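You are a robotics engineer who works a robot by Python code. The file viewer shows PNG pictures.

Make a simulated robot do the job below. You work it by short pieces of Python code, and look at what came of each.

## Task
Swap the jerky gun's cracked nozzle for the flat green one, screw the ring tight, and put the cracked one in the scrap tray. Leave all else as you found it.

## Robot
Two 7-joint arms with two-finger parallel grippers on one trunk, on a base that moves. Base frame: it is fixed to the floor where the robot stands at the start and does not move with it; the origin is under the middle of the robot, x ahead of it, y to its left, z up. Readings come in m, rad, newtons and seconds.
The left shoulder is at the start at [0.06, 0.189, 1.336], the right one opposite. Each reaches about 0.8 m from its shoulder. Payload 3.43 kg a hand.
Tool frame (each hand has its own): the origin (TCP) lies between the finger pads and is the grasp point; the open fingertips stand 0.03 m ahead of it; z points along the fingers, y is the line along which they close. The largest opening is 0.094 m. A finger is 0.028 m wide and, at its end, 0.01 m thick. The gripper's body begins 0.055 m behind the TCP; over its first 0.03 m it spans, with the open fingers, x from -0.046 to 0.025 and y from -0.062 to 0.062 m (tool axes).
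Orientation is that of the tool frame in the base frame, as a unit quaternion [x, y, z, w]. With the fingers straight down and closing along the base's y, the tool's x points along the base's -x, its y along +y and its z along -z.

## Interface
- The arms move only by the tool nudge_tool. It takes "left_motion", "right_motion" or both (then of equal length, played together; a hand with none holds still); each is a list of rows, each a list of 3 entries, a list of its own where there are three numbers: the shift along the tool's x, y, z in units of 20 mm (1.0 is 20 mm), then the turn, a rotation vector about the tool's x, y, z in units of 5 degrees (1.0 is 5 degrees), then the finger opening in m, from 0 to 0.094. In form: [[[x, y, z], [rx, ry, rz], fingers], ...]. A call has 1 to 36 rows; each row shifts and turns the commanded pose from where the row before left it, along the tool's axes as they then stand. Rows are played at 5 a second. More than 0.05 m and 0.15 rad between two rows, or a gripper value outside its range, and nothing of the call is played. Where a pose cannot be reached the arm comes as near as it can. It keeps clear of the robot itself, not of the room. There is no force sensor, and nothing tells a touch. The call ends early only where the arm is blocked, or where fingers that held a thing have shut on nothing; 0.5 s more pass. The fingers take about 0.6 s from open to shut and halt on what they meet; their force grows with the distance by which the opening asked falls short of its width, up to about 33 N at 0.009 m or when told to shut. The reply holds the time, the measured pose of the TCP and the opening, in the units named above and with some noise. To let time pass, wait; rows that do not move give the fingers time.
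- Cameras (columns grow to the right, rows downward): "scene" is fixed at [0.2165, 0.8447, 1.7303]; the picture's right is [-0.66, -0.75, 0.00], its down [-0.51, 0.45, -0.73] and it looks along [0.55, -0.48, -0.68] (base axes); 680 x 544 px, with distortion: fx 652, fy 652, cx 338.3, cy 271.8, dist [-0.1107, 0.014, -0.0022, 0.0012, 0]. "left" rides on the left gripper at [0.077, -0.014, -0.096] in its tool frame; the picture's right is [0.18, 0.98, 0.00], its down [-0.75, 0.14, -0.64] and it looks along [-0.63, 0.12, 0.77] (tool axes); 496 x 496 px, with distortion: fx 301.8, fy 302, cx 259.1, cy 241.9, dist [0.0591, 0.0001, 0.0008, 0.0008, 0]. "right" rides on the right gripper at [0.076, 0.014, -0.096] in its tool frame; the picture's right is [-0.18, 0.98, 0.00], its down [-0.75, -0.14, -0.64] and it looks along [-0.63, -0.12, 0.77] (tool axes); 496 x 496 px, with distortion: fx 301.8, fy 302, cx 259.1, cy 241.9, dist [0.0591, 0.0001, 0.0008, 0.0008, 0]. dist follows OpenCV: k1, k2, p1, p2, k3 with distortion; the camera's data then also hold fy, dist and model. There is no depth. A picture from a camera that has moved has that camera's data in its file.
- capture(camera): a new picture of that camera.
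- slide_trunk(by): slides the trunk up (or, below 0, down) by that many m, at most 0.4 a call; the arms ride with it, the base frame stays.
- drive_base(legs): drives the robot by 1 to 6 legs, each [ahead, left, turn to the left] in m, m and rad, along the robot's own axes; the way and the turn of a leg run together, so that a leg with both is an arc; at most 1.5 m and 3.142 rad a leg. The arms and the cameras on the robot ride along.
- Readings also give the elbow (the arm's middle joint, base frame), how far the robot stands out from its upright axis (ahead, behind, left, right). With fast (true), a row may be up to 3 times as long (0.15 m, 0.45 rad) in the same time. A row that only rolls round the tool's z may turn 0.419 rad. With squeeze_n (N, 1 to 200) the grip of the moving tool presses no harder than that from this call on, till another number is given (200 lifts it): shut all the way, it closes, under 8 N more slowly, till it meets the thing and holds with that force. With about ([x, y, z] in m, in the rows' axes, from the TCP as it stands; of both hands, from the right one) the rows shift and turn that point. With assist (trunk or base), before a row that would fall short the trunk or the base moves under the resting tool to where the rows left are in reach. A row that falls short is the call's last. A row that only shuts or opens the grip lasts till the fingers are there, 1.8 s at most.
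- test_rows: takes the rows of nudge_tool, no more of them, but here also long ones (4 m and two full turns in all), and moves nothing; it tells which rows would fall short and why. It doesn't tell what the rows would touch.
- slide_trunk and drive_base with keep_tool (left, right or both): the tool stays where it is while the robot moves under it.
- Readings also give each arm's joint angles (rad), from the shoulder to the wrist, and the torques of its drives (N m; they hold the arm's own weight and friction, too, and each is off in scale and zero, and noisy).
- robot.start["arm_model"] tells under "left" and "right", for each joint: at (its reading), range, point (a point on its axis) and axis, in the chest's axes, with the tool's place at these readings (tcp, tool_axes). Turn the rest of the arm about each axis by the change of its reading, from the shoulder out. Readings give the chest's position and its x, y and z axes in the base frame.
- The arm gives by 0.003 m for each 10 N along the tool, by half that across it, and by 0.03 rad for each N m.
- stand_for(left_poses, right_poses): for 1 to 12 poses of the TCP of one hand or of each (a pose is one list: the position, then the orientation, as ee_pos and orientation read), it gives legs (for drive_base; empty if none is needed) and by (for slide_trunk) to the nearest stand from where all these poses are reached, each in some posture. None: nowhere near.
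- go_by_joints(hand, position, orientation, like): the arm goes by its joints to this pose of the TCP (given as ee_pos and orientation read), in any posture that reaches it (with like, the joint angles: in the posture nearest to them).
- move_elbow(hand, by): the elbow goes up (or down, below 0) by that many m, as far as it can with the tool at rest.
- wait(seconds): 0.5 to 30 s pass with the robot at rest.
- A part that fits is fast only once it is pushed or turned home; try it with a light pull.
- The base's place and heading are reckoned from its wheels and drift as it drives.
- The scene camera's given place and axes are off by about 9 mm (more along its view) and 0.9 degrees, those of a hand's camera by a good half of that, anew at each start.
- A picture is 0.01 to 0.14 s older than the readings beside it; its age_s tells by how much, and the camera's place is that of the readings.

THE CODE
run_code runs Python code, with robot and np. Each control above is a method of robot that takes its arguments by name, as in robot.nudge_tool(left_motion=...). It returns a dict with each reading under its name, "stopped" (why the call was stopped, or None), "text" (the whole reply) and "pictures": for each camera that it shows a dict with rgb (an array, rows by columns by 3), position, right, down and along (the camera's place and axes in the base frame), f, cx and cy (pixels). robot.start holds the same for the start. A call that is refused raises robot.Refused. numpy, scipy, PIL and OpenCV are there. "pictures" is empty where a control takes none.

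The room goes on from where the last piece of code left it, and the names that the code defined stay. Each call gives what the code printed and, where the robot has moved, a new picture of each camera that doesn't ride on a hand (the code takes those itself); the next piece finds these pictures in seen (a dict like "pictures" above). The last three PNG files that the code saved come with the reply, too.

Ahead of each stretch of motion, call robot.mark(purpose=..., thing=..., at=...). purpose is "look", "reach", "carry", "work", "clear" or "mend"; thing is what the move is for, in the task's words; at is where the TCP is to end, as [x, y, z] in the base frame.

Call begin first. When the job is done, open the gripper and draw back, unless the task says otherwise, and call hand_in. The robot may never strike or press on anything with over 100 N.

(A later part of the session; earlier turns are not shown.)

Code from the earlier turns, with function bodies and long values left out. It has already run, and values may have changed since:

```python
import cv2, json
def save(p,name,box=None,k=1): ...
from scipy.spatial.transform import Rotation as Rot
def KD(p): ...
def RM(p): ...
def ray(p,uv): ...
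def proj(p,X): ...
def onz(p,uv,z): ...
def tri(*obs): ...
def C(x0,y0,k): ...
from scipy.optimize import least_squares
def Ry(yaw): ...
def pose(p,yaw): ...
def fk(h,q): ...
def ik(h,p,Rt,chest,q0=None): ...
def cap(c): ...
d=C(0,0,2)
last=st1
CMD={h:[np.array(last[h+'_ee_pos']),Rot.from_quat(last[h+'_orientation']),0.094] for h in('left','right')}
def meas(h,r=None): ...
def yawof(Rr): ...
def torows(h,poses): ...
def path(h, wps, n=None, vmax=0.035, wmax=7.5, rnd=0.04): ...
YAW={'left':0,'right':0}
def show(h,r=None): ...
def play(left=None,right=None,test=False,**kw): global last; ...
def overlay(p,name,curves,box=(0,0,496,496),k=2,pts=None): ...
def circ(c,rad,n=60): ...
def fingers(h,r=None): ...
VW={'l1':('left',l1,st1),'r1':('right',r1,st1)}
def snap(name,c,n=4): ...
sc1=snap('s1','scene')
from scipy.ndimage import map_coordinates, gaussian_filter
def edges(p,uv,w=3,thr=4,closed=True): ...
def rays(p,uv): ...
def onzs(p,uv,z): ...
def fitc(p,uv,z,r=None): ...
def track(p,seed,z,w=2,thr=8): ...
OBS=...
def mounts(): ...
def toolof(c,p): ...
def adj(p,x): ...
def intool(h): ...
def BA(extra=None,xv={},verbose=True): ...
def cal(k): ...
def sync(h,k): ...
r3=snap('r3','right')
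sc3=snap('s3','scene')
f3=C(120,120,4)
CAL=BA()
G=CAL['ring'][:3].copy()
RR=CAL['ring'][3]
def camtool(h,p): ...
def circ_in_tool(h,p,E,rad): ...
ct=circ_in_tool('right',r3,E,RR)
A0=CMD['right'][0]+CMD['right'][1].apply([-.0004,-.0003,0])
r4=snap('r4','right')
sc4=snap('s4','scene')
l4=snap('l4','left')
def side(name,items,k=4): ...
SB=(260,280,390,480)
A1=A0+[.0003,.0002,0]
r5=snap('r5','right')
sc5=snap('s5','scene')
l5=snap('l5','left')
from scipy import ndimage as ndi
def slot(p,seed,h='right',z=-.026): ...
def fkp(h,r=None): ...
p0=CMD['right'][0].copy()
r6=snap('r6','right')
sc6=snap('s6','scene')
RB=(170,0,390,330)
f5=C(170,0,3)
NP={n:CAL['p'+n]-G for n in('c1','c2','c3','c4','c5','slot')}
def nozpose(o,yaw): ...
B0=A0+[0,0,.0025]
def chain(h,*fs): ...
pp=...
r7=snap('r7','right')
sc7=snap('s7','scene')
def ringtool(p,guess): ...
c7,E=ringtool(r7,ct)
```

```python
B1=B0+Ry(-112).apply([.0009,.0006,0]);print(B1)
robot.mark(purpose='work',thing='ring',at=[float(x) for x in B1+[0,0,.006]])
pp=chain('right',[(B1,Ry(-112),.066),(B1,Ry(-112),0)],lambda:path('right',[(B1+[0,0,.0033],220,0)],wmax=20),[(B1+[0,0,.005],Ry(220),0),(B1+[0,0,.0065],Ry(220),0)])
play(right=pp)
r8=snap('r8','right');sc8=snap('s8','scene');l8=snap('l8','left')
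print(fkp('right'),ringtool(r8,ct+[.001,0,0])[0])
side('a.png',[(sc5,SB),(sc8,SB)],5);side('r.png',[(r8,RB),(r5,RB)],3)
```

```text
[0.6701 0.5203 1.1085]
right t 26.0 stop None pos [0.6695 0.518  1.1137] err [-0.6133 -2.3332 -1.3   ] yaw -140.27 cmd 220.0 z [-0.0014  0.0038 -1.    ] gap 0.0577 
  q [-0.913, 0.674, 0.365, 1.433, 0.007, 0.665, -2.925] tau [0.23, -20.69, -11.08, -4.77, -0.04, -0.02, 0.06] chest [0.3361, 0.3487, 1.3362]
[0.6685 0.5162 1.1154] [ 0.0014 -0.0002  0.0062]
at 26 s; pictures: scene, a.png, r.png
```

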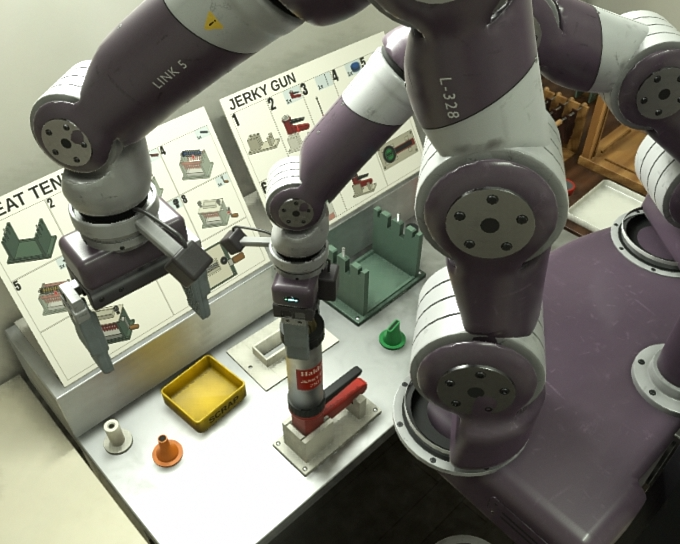

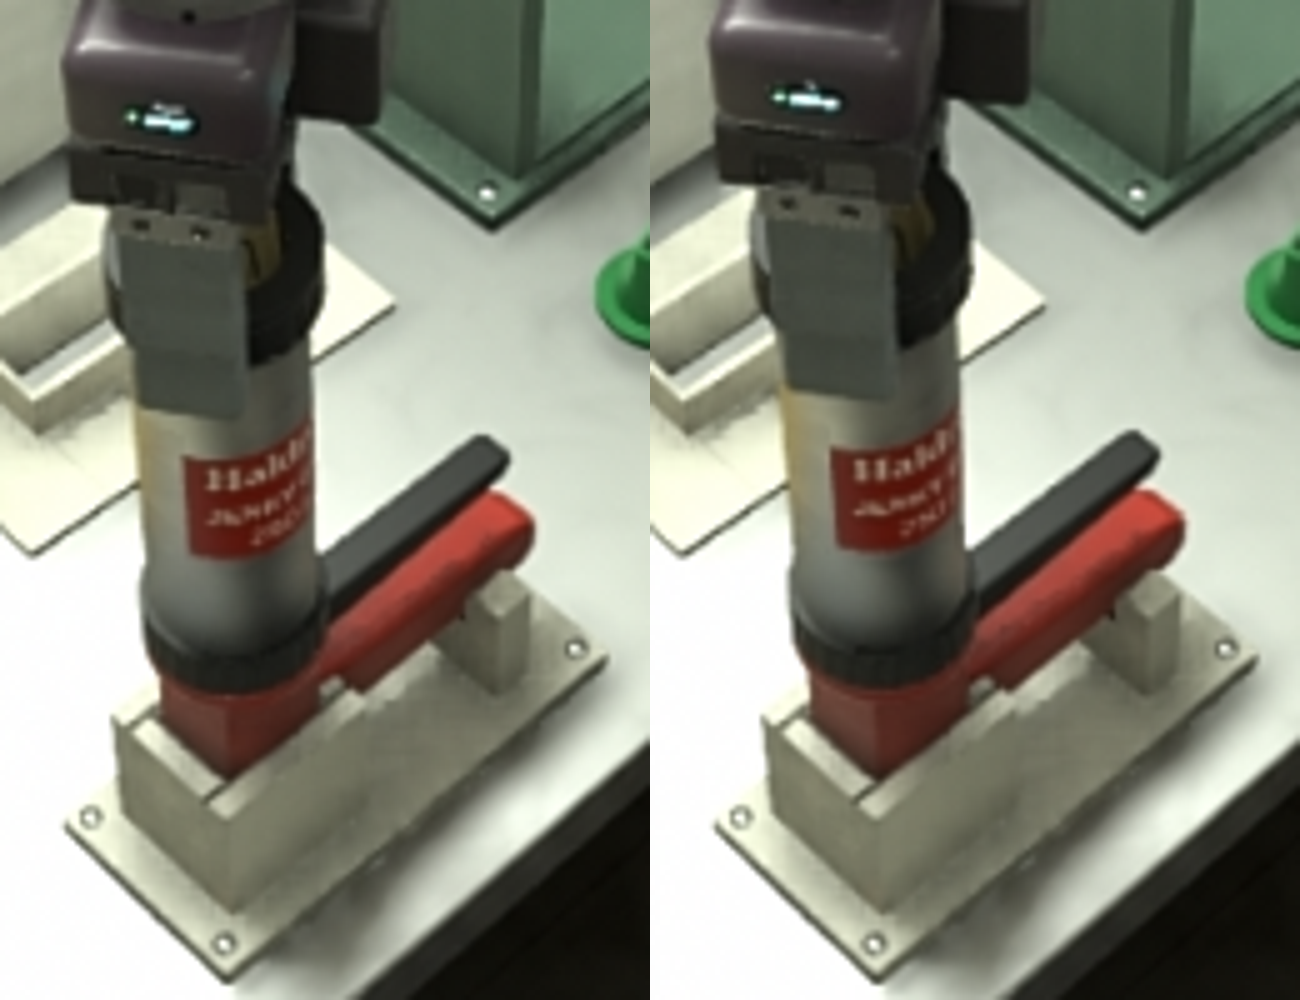

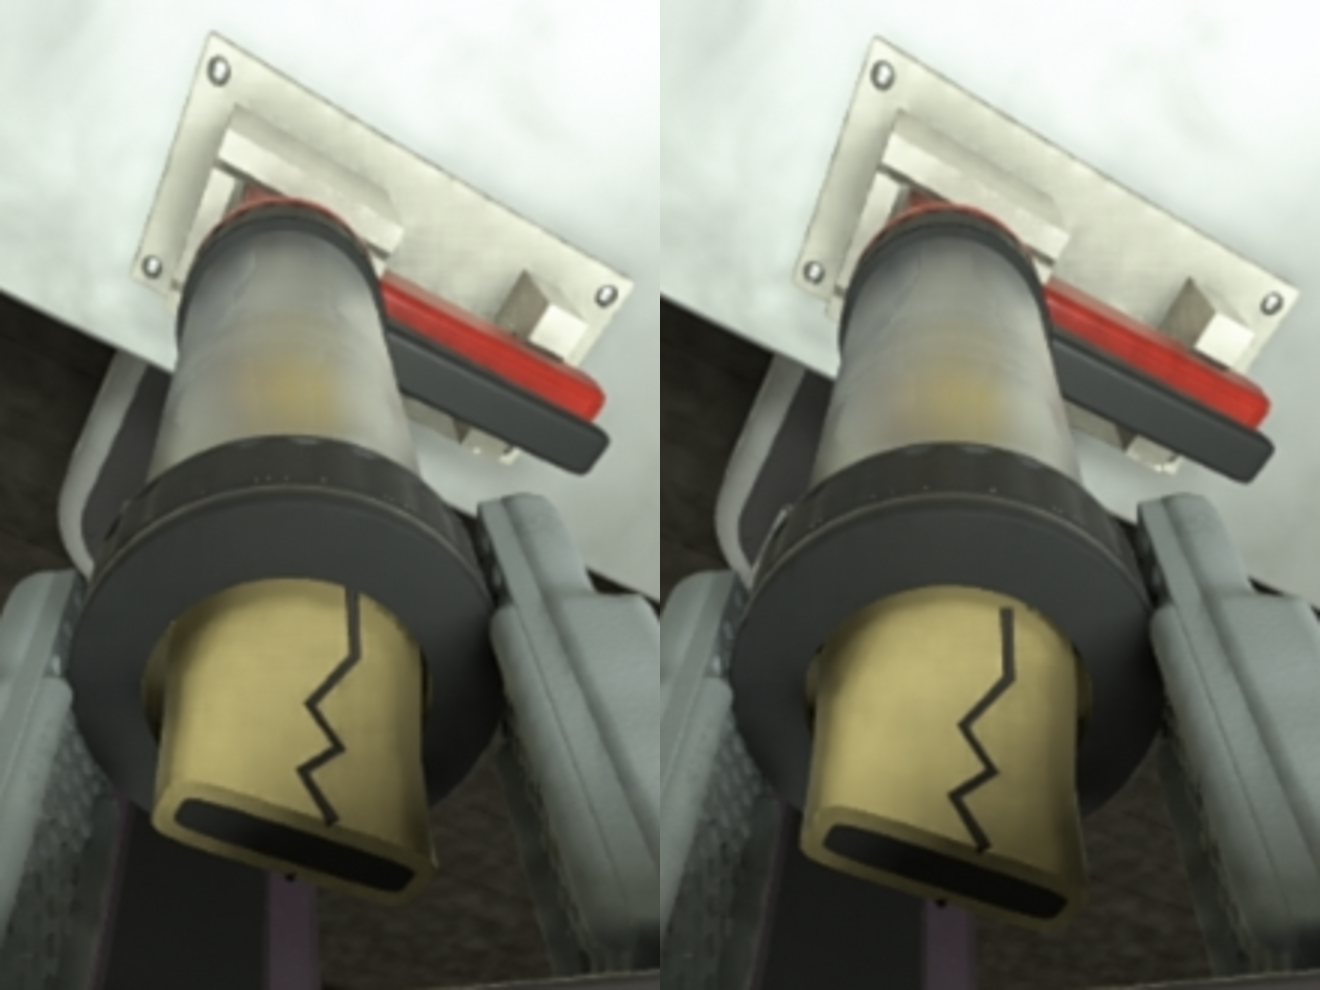

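```python
print(nozpose(dict(c2=f5(355,656),c3=f5(309,704),c4=f5(341,748),c5=f5(302,770),slot=f5(294,845)),220))
def shift(p,q,box):
    x0,y0,x1,y1=box;yy,xx=np.mgrid[y0:y1,x0:x1].astype(float)
    F=lambda p:gaussian_filter(np.asarray(p['rgb'],float),(.7,.7,0))
    A,B=F(p),F(q);T=A[y0:y1,x0:x1]
    def f(v):
        S=np.stack([map_coordinates(B[...,c],[yy+v[1],xx+v[0]],order=1) for c in range(3)],-1);return (S*v[2]+v[3]-T).ravel()
    return least_squares(f,[.01,.01,1,0],diff_step=None).x[:2].round(2)
def gun(k):
    p=VW[k][1];return [shift(sc1,p,bx) for bx in[(294,378,316,396),(290,405,330,428),(345,366,368,388),(298,462,314,478)]]
for k in('s2','s3','s4','s5','s6','s7','s8'):print(k,gun(k))
print(proj(cal('s1'),[[.65,.52,.931]])-proj(cal('s1'),[[.65,.52,.93]]))
```

```text
(array([ 0.1653,  1.1921, 12.3132, -3.3334]), np.float64(0.543425120230703))
s2 [array([ 0.01, -0.  ]), array([ 0.05, -0.  ]), array([-0.  ,  0.01]), array([ 0.01, -0.  ])]
s3 [array([ 0.07, -0.02]), array([ 0.05, -0.  ]), array([-0.,  0.]), array([ 0.01, -0.  ])]
s4 [array([0.57, 0.1 ]), array([0.22, 0.03]), array([-0.24, -0.29]), array([ 0.02, -0.  ])]
s5 [array([0.74, 0.03]), array([ 0.3 , -0.04]), array([-0.06, -0.37]), array([0.01, 0.  ])]
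s6 [array([ 0.45, -0.89]), array([ 0.29, -0.3 ]), array([-0.  , -1.05]), array([0.01, 0.  ])]
s7 [array([ 0.29, -0.5 ]), array([ 0.12, -0.14]), array([-0.09, -0.42]), array([ 0.01, -0.  ])]
s8 [array([ 0.25, -1.64]), array([ 0.28, -0.41]), array([-0.14, -1.09]), array([0.01, 0.  ])]
[[-0.019  -0.3885]]
at 26 s; pictures: none, as the robot has not moved
```

```python
B2=B1+[0,0,.0028]
robot.mark(purpose='work',thing='ring',at=[float(x) for x in B2+[0,0,.006]])
play(right=chain('right',[(B2+[0,0,.001],Ry(220),0),(B2-[0,0,.0005],Ry(220),0),(B2-[0,0,.0005],Ry(220),.072)],lambda:path('right',[(B2,-112,.072)],wmax=22.5)))
r9=snap('r9','right');sc9=snap('s9','scene');c9=ringtool(r9,ct+[.0005,0,0])[0];print(c9,gun('s9'),fkp('right'))
assert np.linalg.norm(c9[:2])<.0025
B3=B2+Ry(-112).apply([(c9[0]-.0003)*.6,c9[1]*.6,0]);print(B3)
play(right=chain('right',[(B3,Ry(-112),.066),(B3,Ry(-112),0)],lambda:path('right',[(B3+[0,0,.0035],220,0)],wmax=20),[(B3+[0,0,.005],Ry(220),0),(B3+[0,0,.0065],Ry(220),0)]))
r10=snap('r10','right');sc10=snap('s10','scene');l10=snap('l10','left')
print(fkp('right'),ringtool(r10,ct+[.001,0,0])[0],gun('s10'))
side('a.png',[(sc8,SB),(sc10,SB)],5);side('r.png',[(r10,RB),(r8,RB)],3)
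```

```text
right t 30.6 stop None pos [0.6688 0.5181 1.1114] err [-1.3133 -2.2332  0.1   ] yaw -112.17 cmd -112.0 z [ 0.0027  0.0067 -1.    ] gap 0.0722 
  q [-0.916, 0.665, 0.401, 1.407, 0.002, 0.663, 2.878] tau [-0.36, -18.47, -10.15, -3.64, -0.02, 0.01, 0.05] chest [0.3356, 0.3485, 1.3362]
[0.0012 0.0007 0.0047] [array([ 0.08, -0.33]), array([-0.03, -0.07]), array([-0.24, -0.32]), array([0.01, 0.  ])] [0.6676 0.5167 1.112 ]
[0.6707 0.5207 1.1113]
right t 36.0 stop None pos [0.6705 0.5178 1.119 ] err [-0.175  -2.8701  1.2   ] yaw -140.38 cmd 220.0 z [-0.0007  0.0019 -1.    ] gap 0.0576 
  q [-0.911, 0.646, 0.414, 1.393, 0.007, 0.688, -2.923] tau [0.58, -20.73, -10.91, -4.49, 0.03, -0.02, -0.01] chest [0.336, 0.3487, 1.3362]
[0.6693 0.5159 1.1187] [ 0.0014 -0.0002  0.0054] [array([ 0.03, -2.38]), array([ 0.37, -0.45]), array([-0.14, -1.72]), array([0.01, 0.  ])]
at 36 s; pictures: scene, a.png, r.png
```

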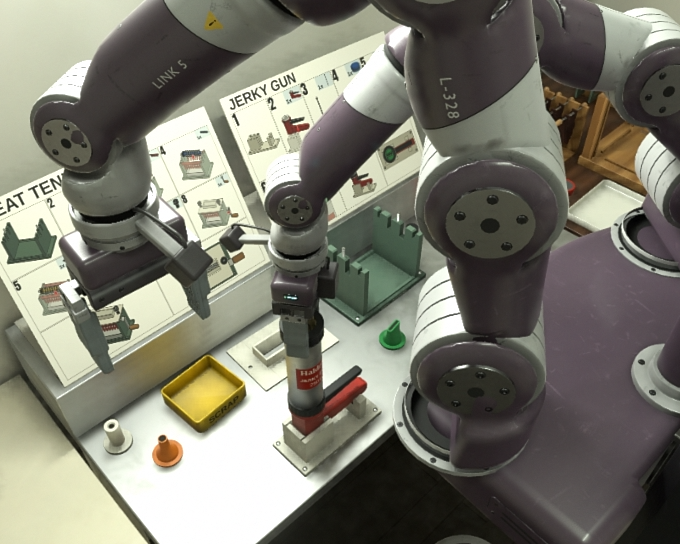

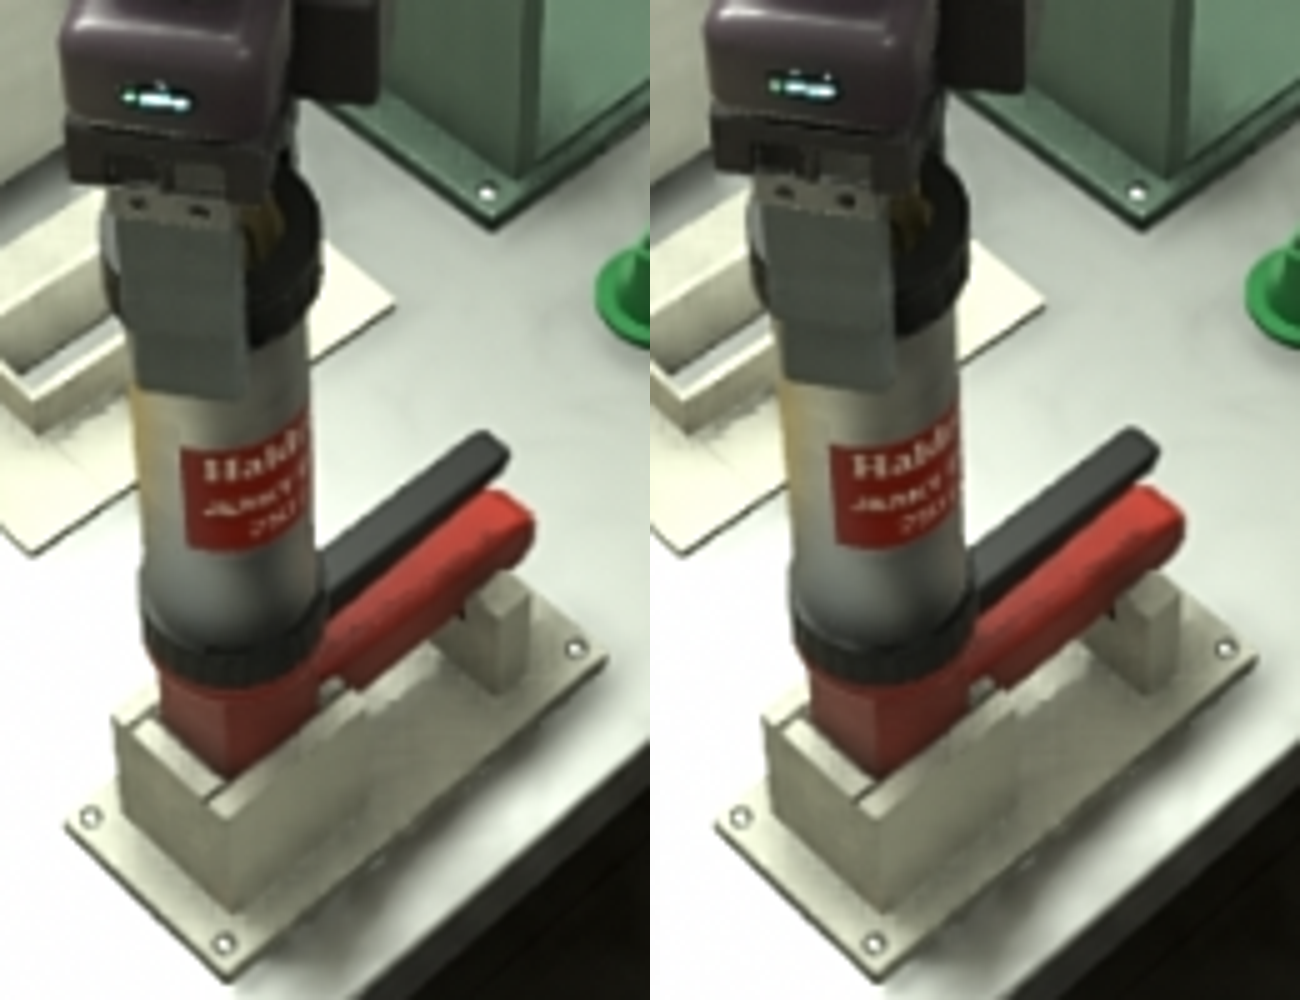

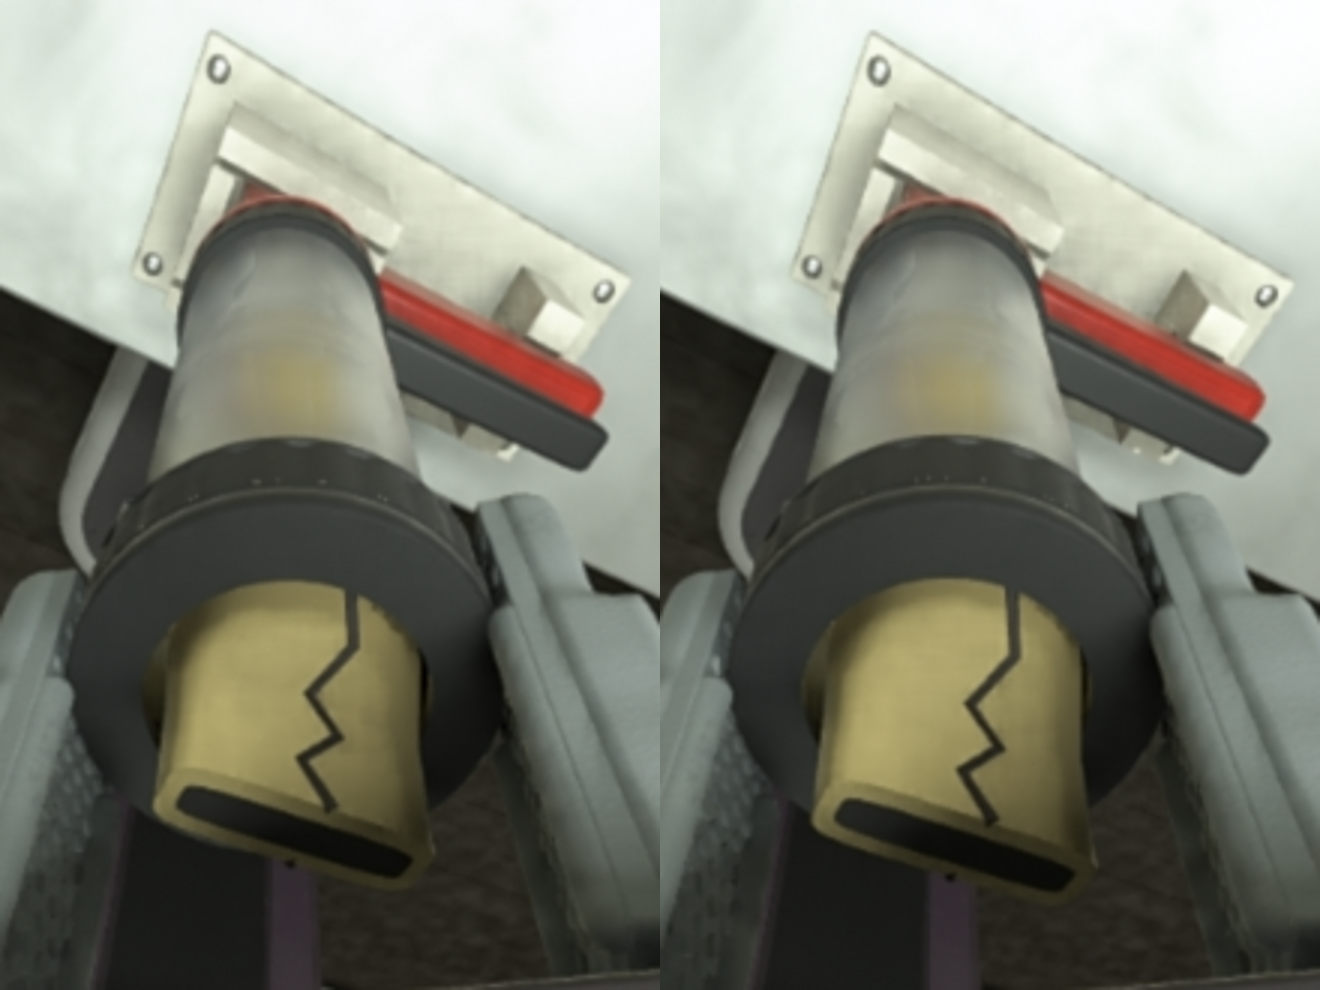

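```python
print(nozpose(dict(c2=f5(354,645),c3=f5(308,693),c4=f5(340,737),c5=f5(301,759),slot=f5(294,832)),220))
def ringz(p,guess,x=.001):
    c,E=ringtool(p,guess);q=camtool('right',p)
    o=least_squares(lambda v:(np.linalg.norm(onzs(q,E,v[1])[:,:2]-[x,v[0]],axis=1)-RR)*1000,[0,.005],loss='cauchy',f_scale=.25,x_scale=1e-3);return o.x[1]
def slotz(uv,x=.001):
    o,dd=ray(camtool('right',r3),uv);return (o+dd*(x-o[0])/dd[0])[2]
for p,uv,x in[(r3,f3(573,706),-.0005),(r5,f5(285,871),.001),(r8,f5(294,845),.001),(r10,f5(294,832),.001)]:
    print(ringz(p,ct+[x,0,0],x),slotz(uv,x),(slotz(uv,x)-ringz(p,ct+[x,0,0],x))*1000)
side('l.png',[(l8,(0,0,170,150)),(l10,(0,0,170,150))],4)
save(r9,'r.png',(150,100,390,340),4)
```

```text
(array([ 0.8059,  1.2954, 13.6274, -3.9475]), np.float64(0.5009328984351671))
0.005872596863388844 -0.024546928861702177 -30.41952572509102
0.005679448317309275 -0.02331898196718908 -28.998430284498358
0.006549112527487475 -0.019644812554682436 -26.19392508216991
0.005809350314048746 -0.017643624747572584 -23.45297506162133
at 36 s; pictures: l.png, r.png
```

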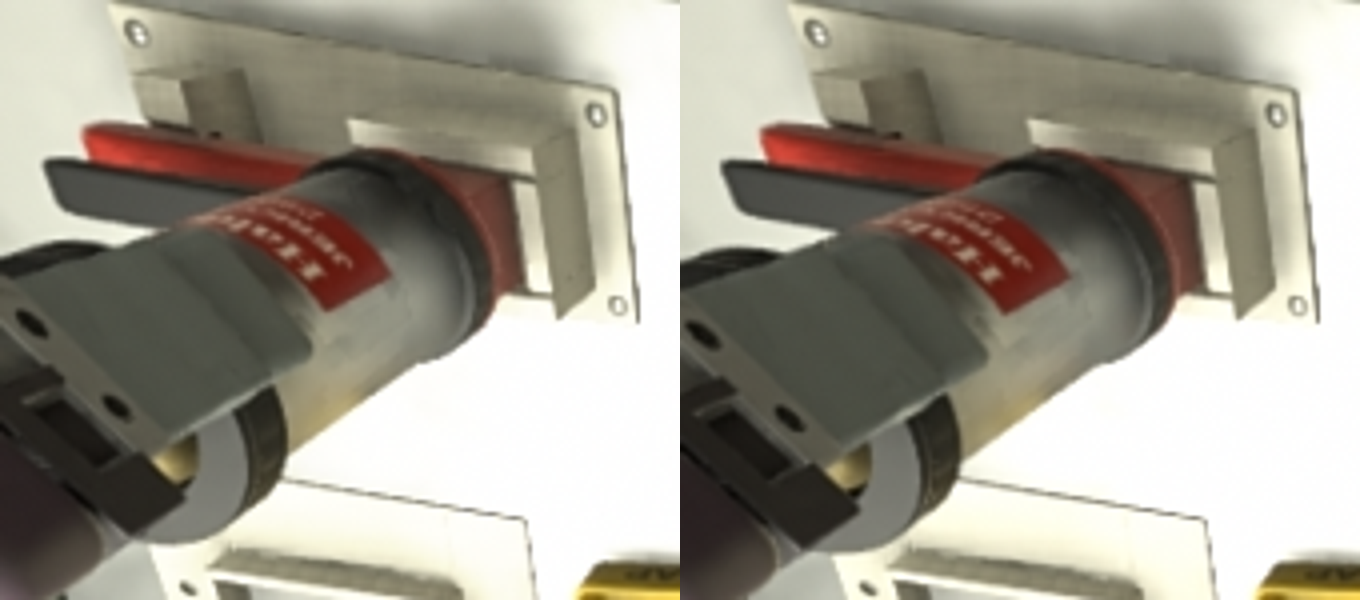

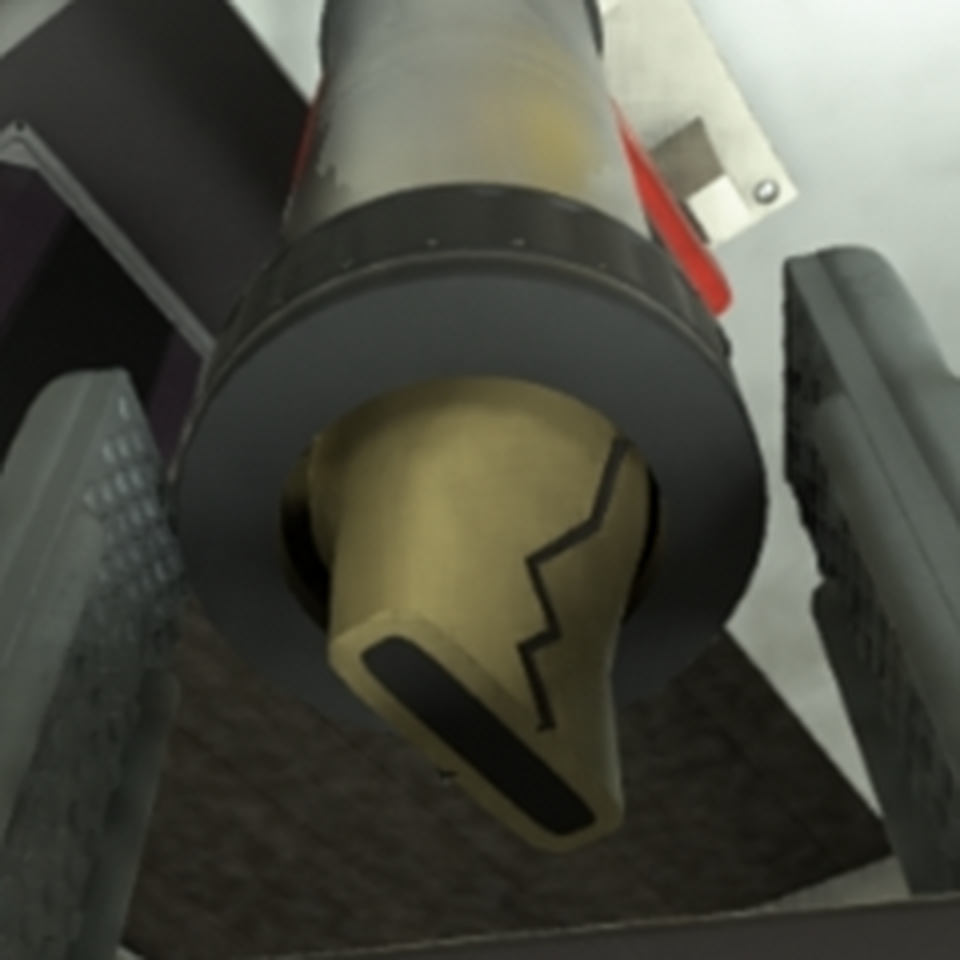

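```python
B4=np.array([.6705,.5205,1.1143])
robot.mark(purpose='work',thing='ring',at=[float(x) for x in B4+[0,0,.006]])
play(right=chain('right',[(B4+[0,0,.001],Ry(220),0),(B4-[0,0,.0007],Ry(220),0),(B4-[0,0,.0007],Ry(220),.072)],lambda:path('right',[(B4+[0,0,.0005],-112,.072)],wmax=22.5)))
r11=snap('r11','right');sc11=snap('s11','scene');c11=ringtool(r11,ct+[.0005,0,0])[0];print(c11,gun('s11'),fkp('right'))
assert np.linalg.norm(c11[:2])<.0025
B5=B4+[0,0,.0005]+Ry(-112).apply([(c11[0]-.0005)*.5,c11[1]*.5,0]);print(B5)
play(right=chain('right',[(B5,Ry(-112),.066),(B5,Ry(-112),0)],lambda:path('right',[(B5+[0,0,.0035],220,0)],wmax=20),[(B5+[0,0,.005],Ry(220),0),(B5+[0,0,.0065],Ry(220),0)]))
r12=snap('r12','right');sc12=snap('s12','scene');l12=snap('l12','left')
print(fkp('right'),ringtool(r12,ct+[.001,0,0])[0],gun('s12'))
side('a.png',[(sc10,SB),(sc12,SB)],5);side('r.png',[(r12,RB),(r10,RB)],3)
```

```text
right t 40.7 stop None pos [0.6683 0.5182 1.1148] err [-2.2 -2.3  0. ] yaw -112.17 cmd -112.0 z [ 0.0022  0.0039 -1.    ] gap 0.0716 
  q [-0.915, 0.67, 0.368, 1.428, 0.002, 0.668, 2.876] tau [-0.1, -17.76, -10.06, -4.19, 0.02, -0.03, 0.07] chest [0.3356, 0.3484, 1.336]
[ 0.0007 -0.0002  0.0064] [array([ 0.54, -0.02]), array([ 0.25, -0.02]), array([-0.02, -0.22]), array([0.01, 0.  ])] [0.6686 0.5171 1.1171]
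[0.6704 0.5206 1.1148]
right t 46.0 stop None pos [0.6686 0.5188 1.1207] err [-1.8467 -1.8449 -0.6   ] yaw -140.12 cmd 220.0 z [ 0.0019  0.0007 -1.    ] gap 0.0572 
  q [-0.918, 0.649, 0.387, 1.41, -0.003, 0.693, -2.913] tau [0.1, -18.18, -10.16, -4.08, 0.03, 0.03, 0.05] chest [0.3357, 0.3486, 1.336]
[0.6681 0.5177 1.1234] [ 0.0006 -0.0003  0.0055] [array([ 0.53, -0.12]), array([ 0.23, -0.06]), array([-0.14, -0.41]), array([0.01, 0.  ])]
at 46 s; pictures: scene, a.png, r.png
```

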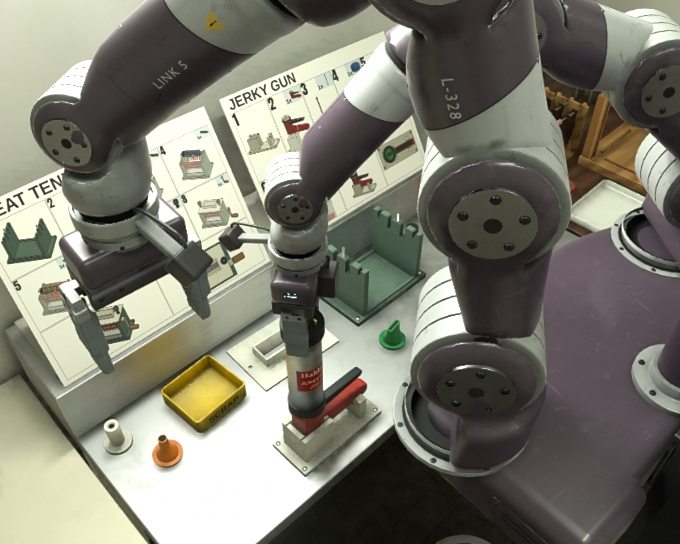

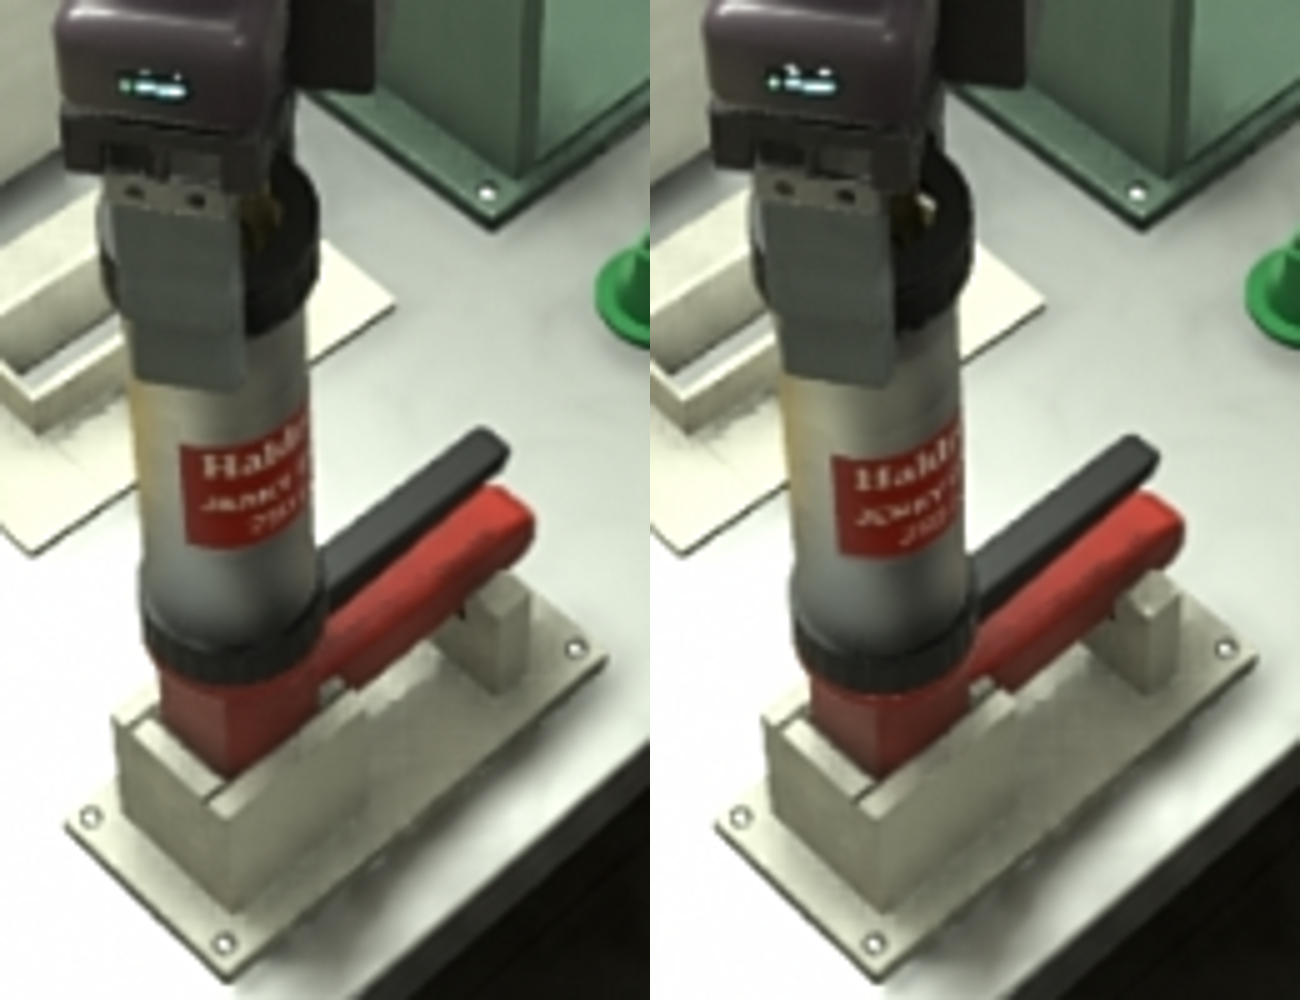

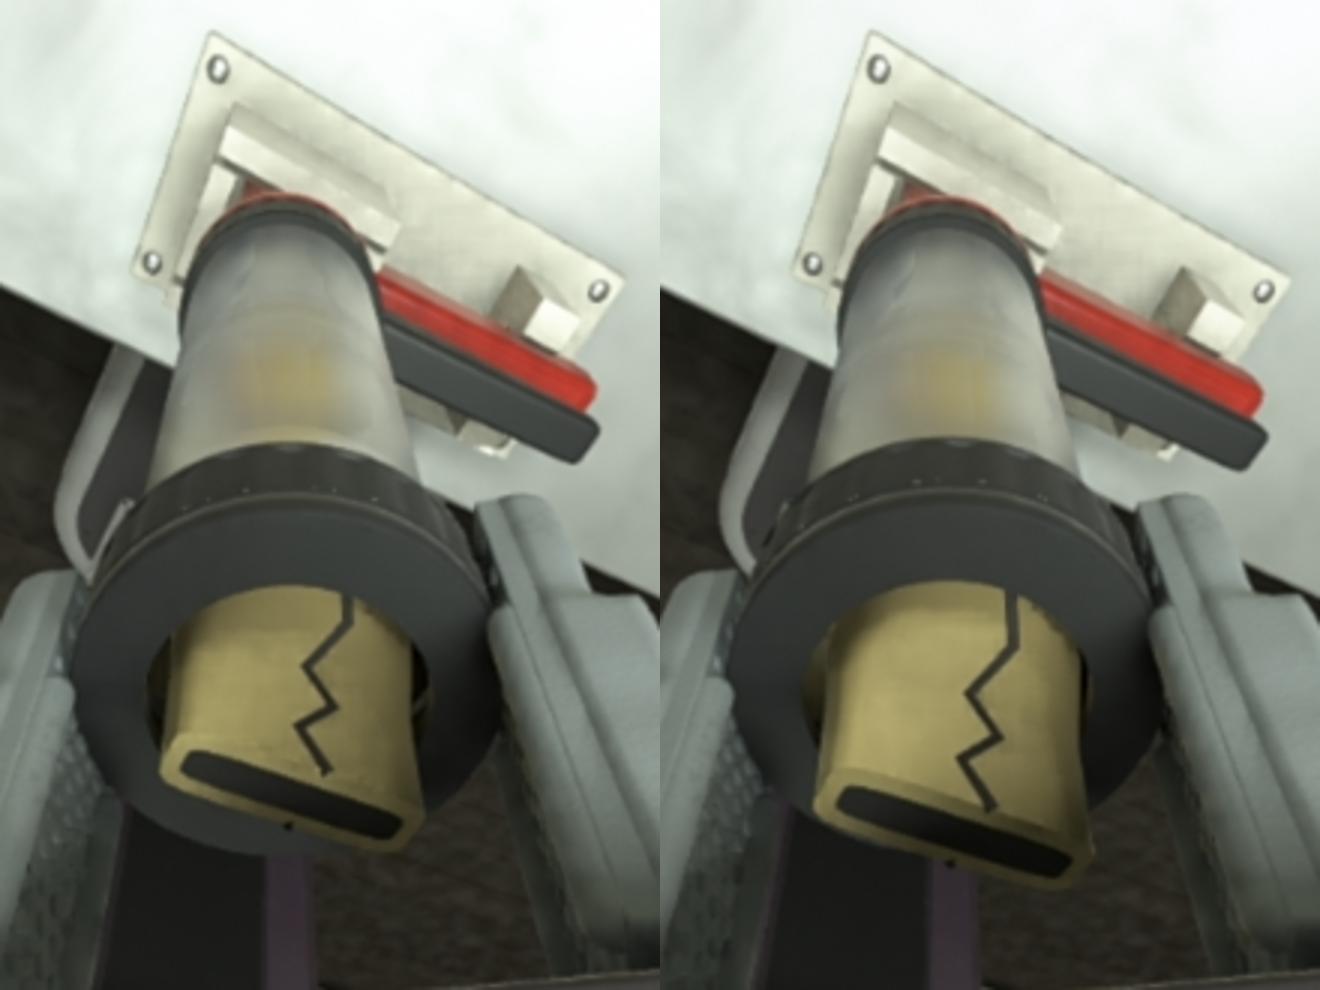

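```python
RINGFREE=(CMD['right'][0].copy(),r12)
# left hand's pose now: mean of the readings since the chest settled
ks=[k for k in VW if k[0]=='l' and k not in('l0','l1')]
lp=np.mean([meas('left',VW[k][2])[0] for k in ks]+[toolof('left',VW[k][1])[0] for k in ks],0);lR=Rot.from_quat([meas('left',VW[k][2])[1].as_quat() for k in ks]).mean()
print(lp,CMD['left'][0],yawof(lR),lR.apply([0,0,1]))
CMD['left'][0]=lp;CMD['left'][1]=lR
x,y=B5[:2]-[.0002,.0002]
PARK=np.array([.66,.09,1.20])
pr=chain('right',[(np.array([x,y,z]),Ry(220),0) for z in(1.125,1.131,1.14,1.152,1.166,1.18)],lambda:path('right',[([x,y-.02,1.198],217,0),([.68,.33,1.2],192,0),(PARK,150,0)],vmax=.04))
pl=path('left',[([.668,.56,1.24],-70,.05),([.6695,.5195,1.19],-84,.04)],n=15)
pl=[tuple(CMD['left'])]*(len(pr)+3-len(pl))+pl
for i,(u,v) in enumerate(zip(pr+[pr[-1]]*3,pl)):print(i,u[0],v[0])
play(left=pl,right=pr,test=True)
```

```text
[0.6251 0.7253 1.3066] [0.6242 0.7235 1.3083] 0.31512562947914596 [ 0.    -0.002 -1.   ]
0 [0.6702 0.5204 1.125 ] [0.6251 0.7253 1.3066]
1 [0.6702 0.5204 1.131 ] [0.6251 0.7253 1.3066]
2 [0.6702 0.5204 1.14  ] [0.6251 0.7253 1.3066]
3 [0.6702 0.5204 1.152 ] [0.6251 0.7253 1.3066]
4 [0.6702 0.5204 1.166 ] [0.6251 0.7253 1.3066]
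5 [0.6702 0.5204 1.18  ] [0.6251 0.7253 1.3066]
6 [0.6703 0.5099 1.1883] [0.6251 0.7253 1.3066]
7 [0.6712 0.4841 1.1976] [0.6264 0.7201 1.3045]
8 [0.6734 0.4452 1.1986] [0.6294 0.7088 1.2999]
9 [0.6756 0.4061 1.1991] [0.6333 0.6938 1.2939]
10 [0.6779 0.3671 1.1996] [0.6372 0.6788 1.2878]
11 [0.6791 0.328  1.1999] [0.6411 0.6637 1.2818]
12 [0.6766 0.289  1.2   ] [0.645  0.6487 1.2757]
13 [0.6733 0.25   1.2   ] [0.6489 0.6337 1.2697]
14 [0.6701 0.2109 1.2   ] [0.6528 0.6187 1.2636]
15 [0.6668 0.1719 1.2   ] [0.6567 0.6037 1.2576]
16 [0.6636 0.1329 1.2   ] [0.6606 0.5887 1.2515]
17 [0.6611 0.1037 1.2   ] [0.6645 0.5736 1.2455]
18 [0.66 0.09 1.2 ] [0.6676 0.5578 1.2353]
19 [0.66 0.09 1.2 ] [0.6687 0.5398 1.2151]
20 [0.66 0.09 1.2 ] [0.6693 0.526  1.198 ]
21 [0.66 0.09 1.2 ] [0.6695 0.5195 1.19  ]
22 every row is in reach
at 46 s; pictures: scene
```

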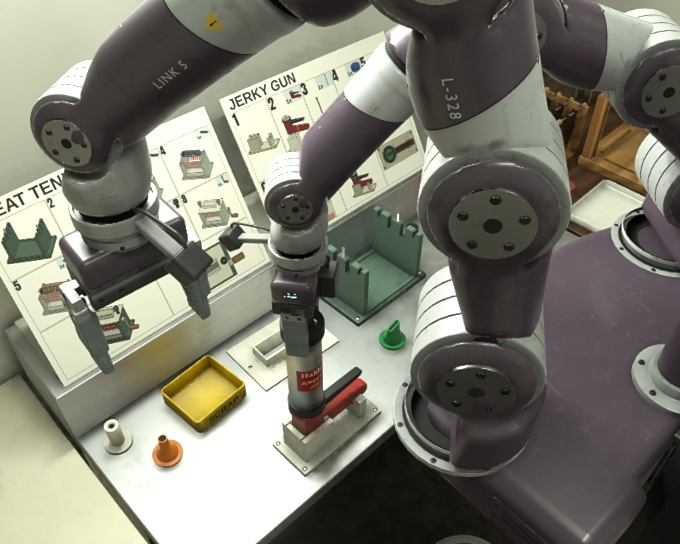

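```python
robot.mark(purpose='carry',thing='ring',at=[float(x),float(y),1.18])
play(right=pr[:6])
r13=snap('r13','right');sc13=snap('s13','scene');l13=snap('l13','left');g13=gun('s13');print(g13)
assert abs(g13[2][1])<.8
robot.mark(purpose='reach',thing='cracked nozzle',at=[.6695,.5195,1.147])
play(left=pl[6:],right=pr[6:])
l14=snap('l14','left');sc14=snap('s14','scene');r14=snap('r14','right')
save(l14,'l.png',None,2);side('r.png',[(r13,(190,60,360,300)),(sc14,(240,250,380,490))],4);save(r14,'a.png',None,2)
```

```text
right t 47.7 stop None pos [0.6696 0.5196 1.1816] err [-0.6467 -0.8449  1.6   ] yaw -140.23 cmd 220.0 z [ 0.0007 -0.0019 -1.    ] gap 0.0572 
  q [-0.916, 0.553, 0.333, 1.426, -0.003, 0.827, -2.913] tau [0.23, -16.89, -10.07, -4.8, 0.02, 0.06, 0.02] chest [0.3355, 0.3484, 1.3359]
[array([ 0.54, -0.12]), array([ 0.23, -0.06]), array([-0.14, -0.41]), array([0.01, 0.  ])]
left t 52.0 stop None pos [0.6696 0.5191 1.1919] err [ 0.1 -0.4  1.9] yaw -84.25 cmd -84.0 z [-0.0016  0.0042 -1.    ] gap 0.0413 
  q [-0.072, 0.185, 0.234, 2.269, -0.016, 0.452, -1.388] tau [-0.87, -8.2, -6.62, -2.91, -0.09, 0.03, 0.05] chest [0.3355, 0.3469, 1.3381]
right t 52.0 stop None pos [0.6579 0.0872 1.2007] err [-2.1 -2.8  0.7] yaw 149.98 cmd 150.0 z [ 0.0014 -0.0024 -1.    ] gap 0.0572 
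  q [0.264, -0.017, 0.511, 2.114, -0.003, 0.532, -2.875] tau [0.4, -8.57, -7.59, -3.41, 0.07, 0.0, -0.03] chest [0.3355, 0.3469, 1.3381]
at 52 s; pictures: scene, l.png, r.png, a.png
```

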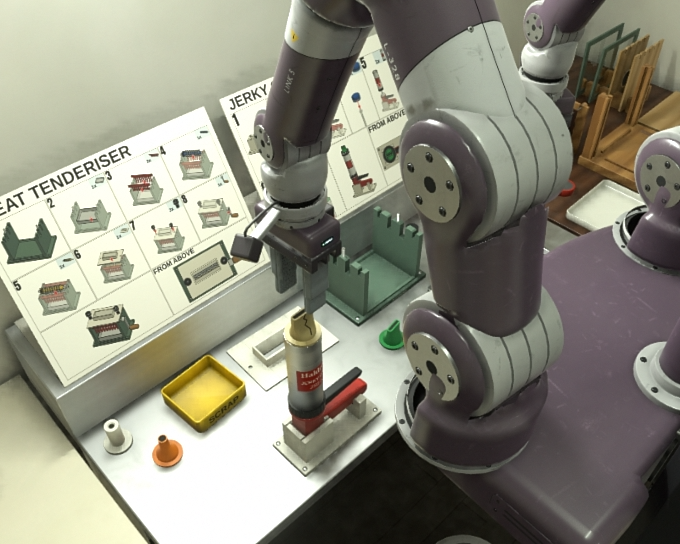

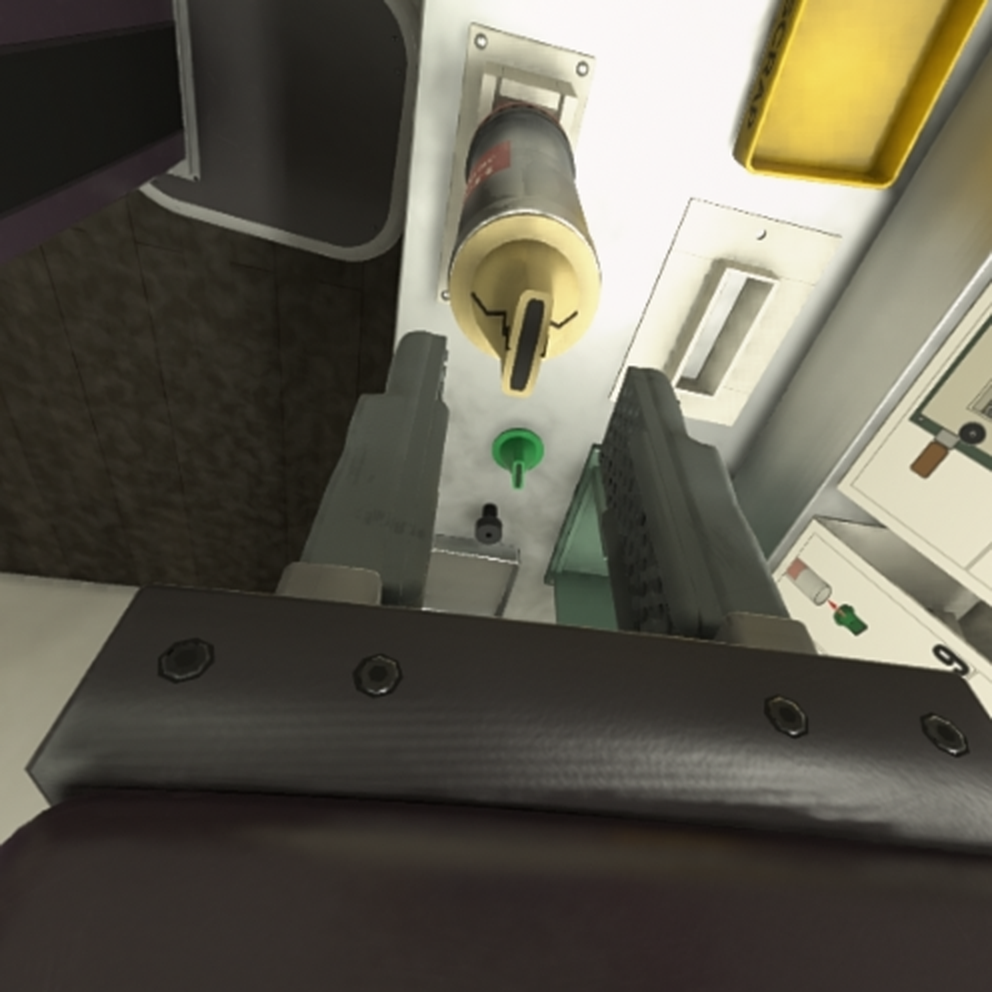

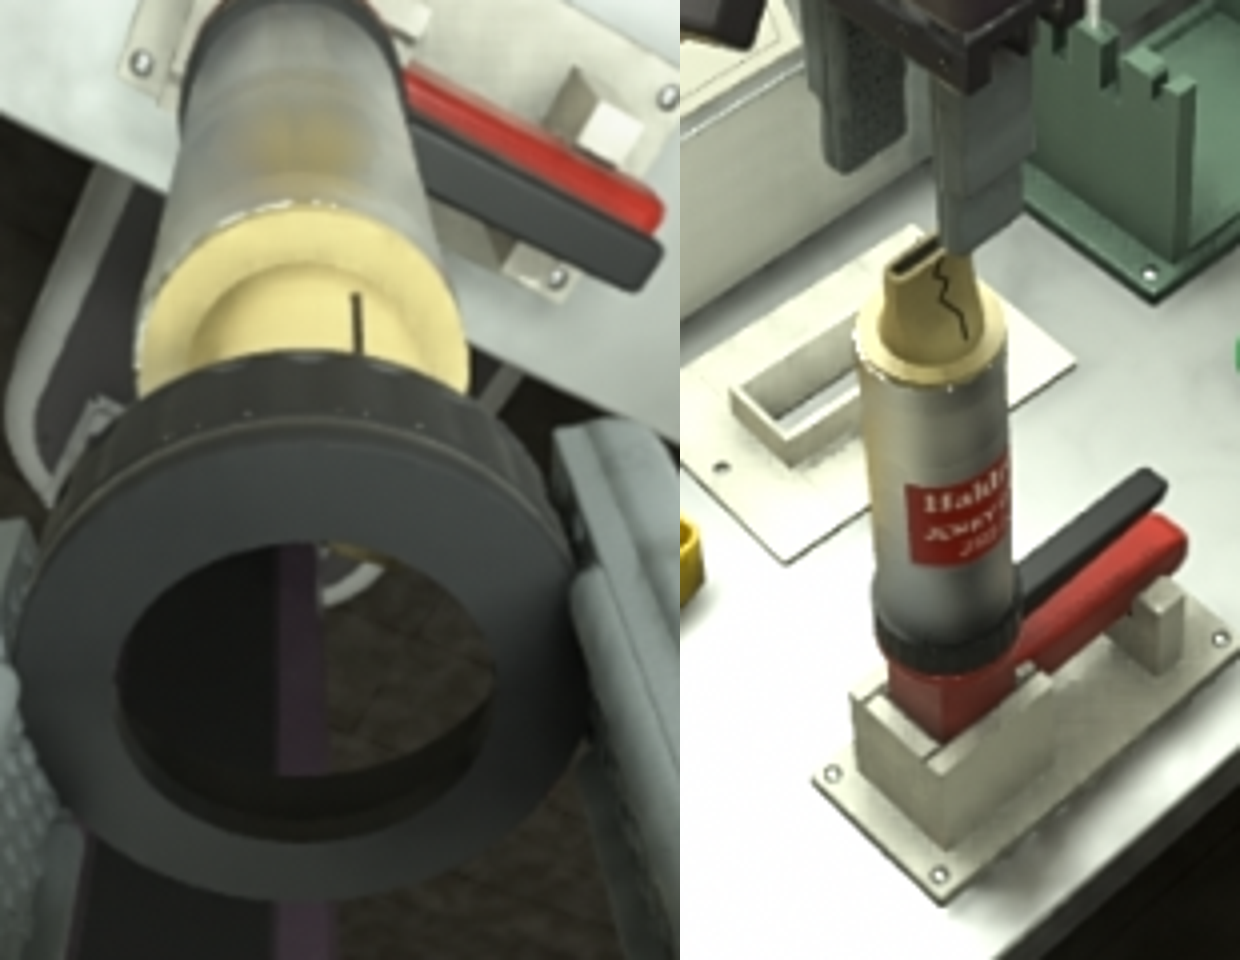

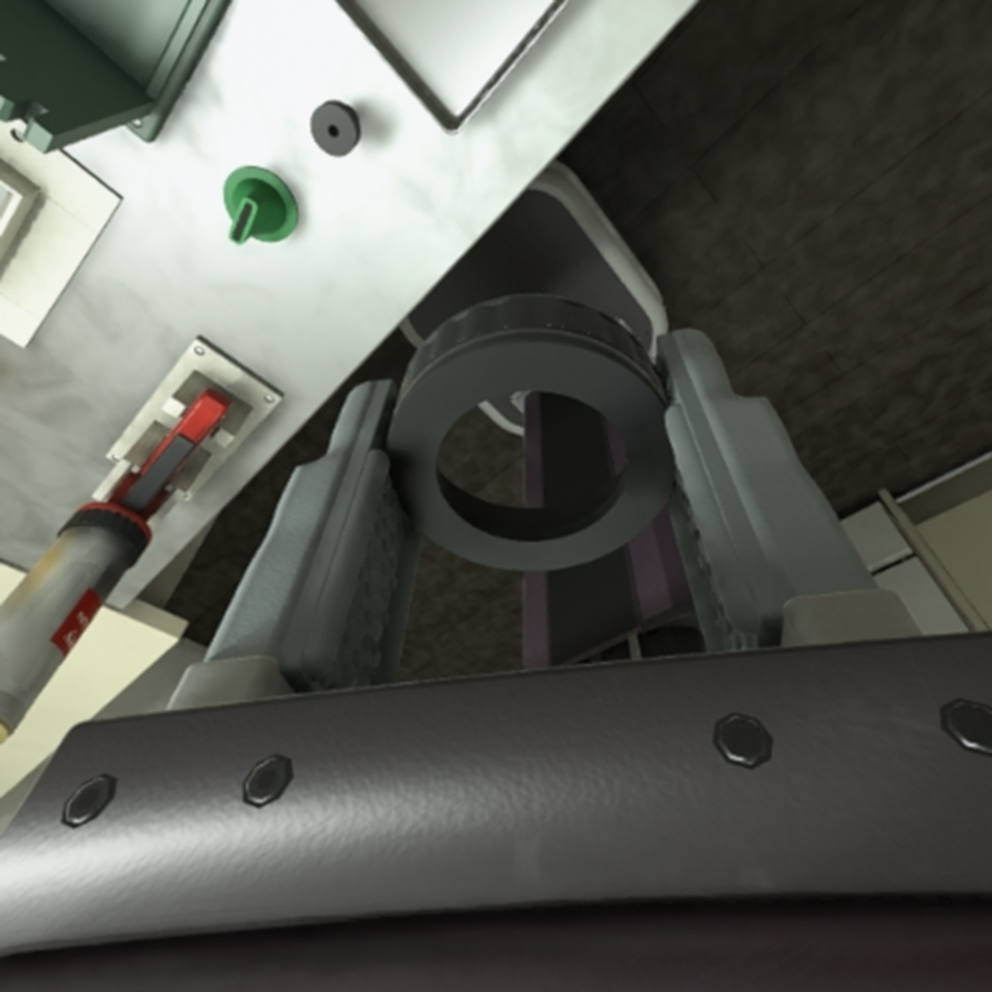

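```python
overlay(l14,'l.png',[],(210,5,320,255),5)
overlay(r14,'r.png',[],(50,50,170,215),7)
overlay(l14,'a.png',[],(215,95,310,205),10)
```

```text
at 52 s; pictures: l.png, r.png, a.png
```

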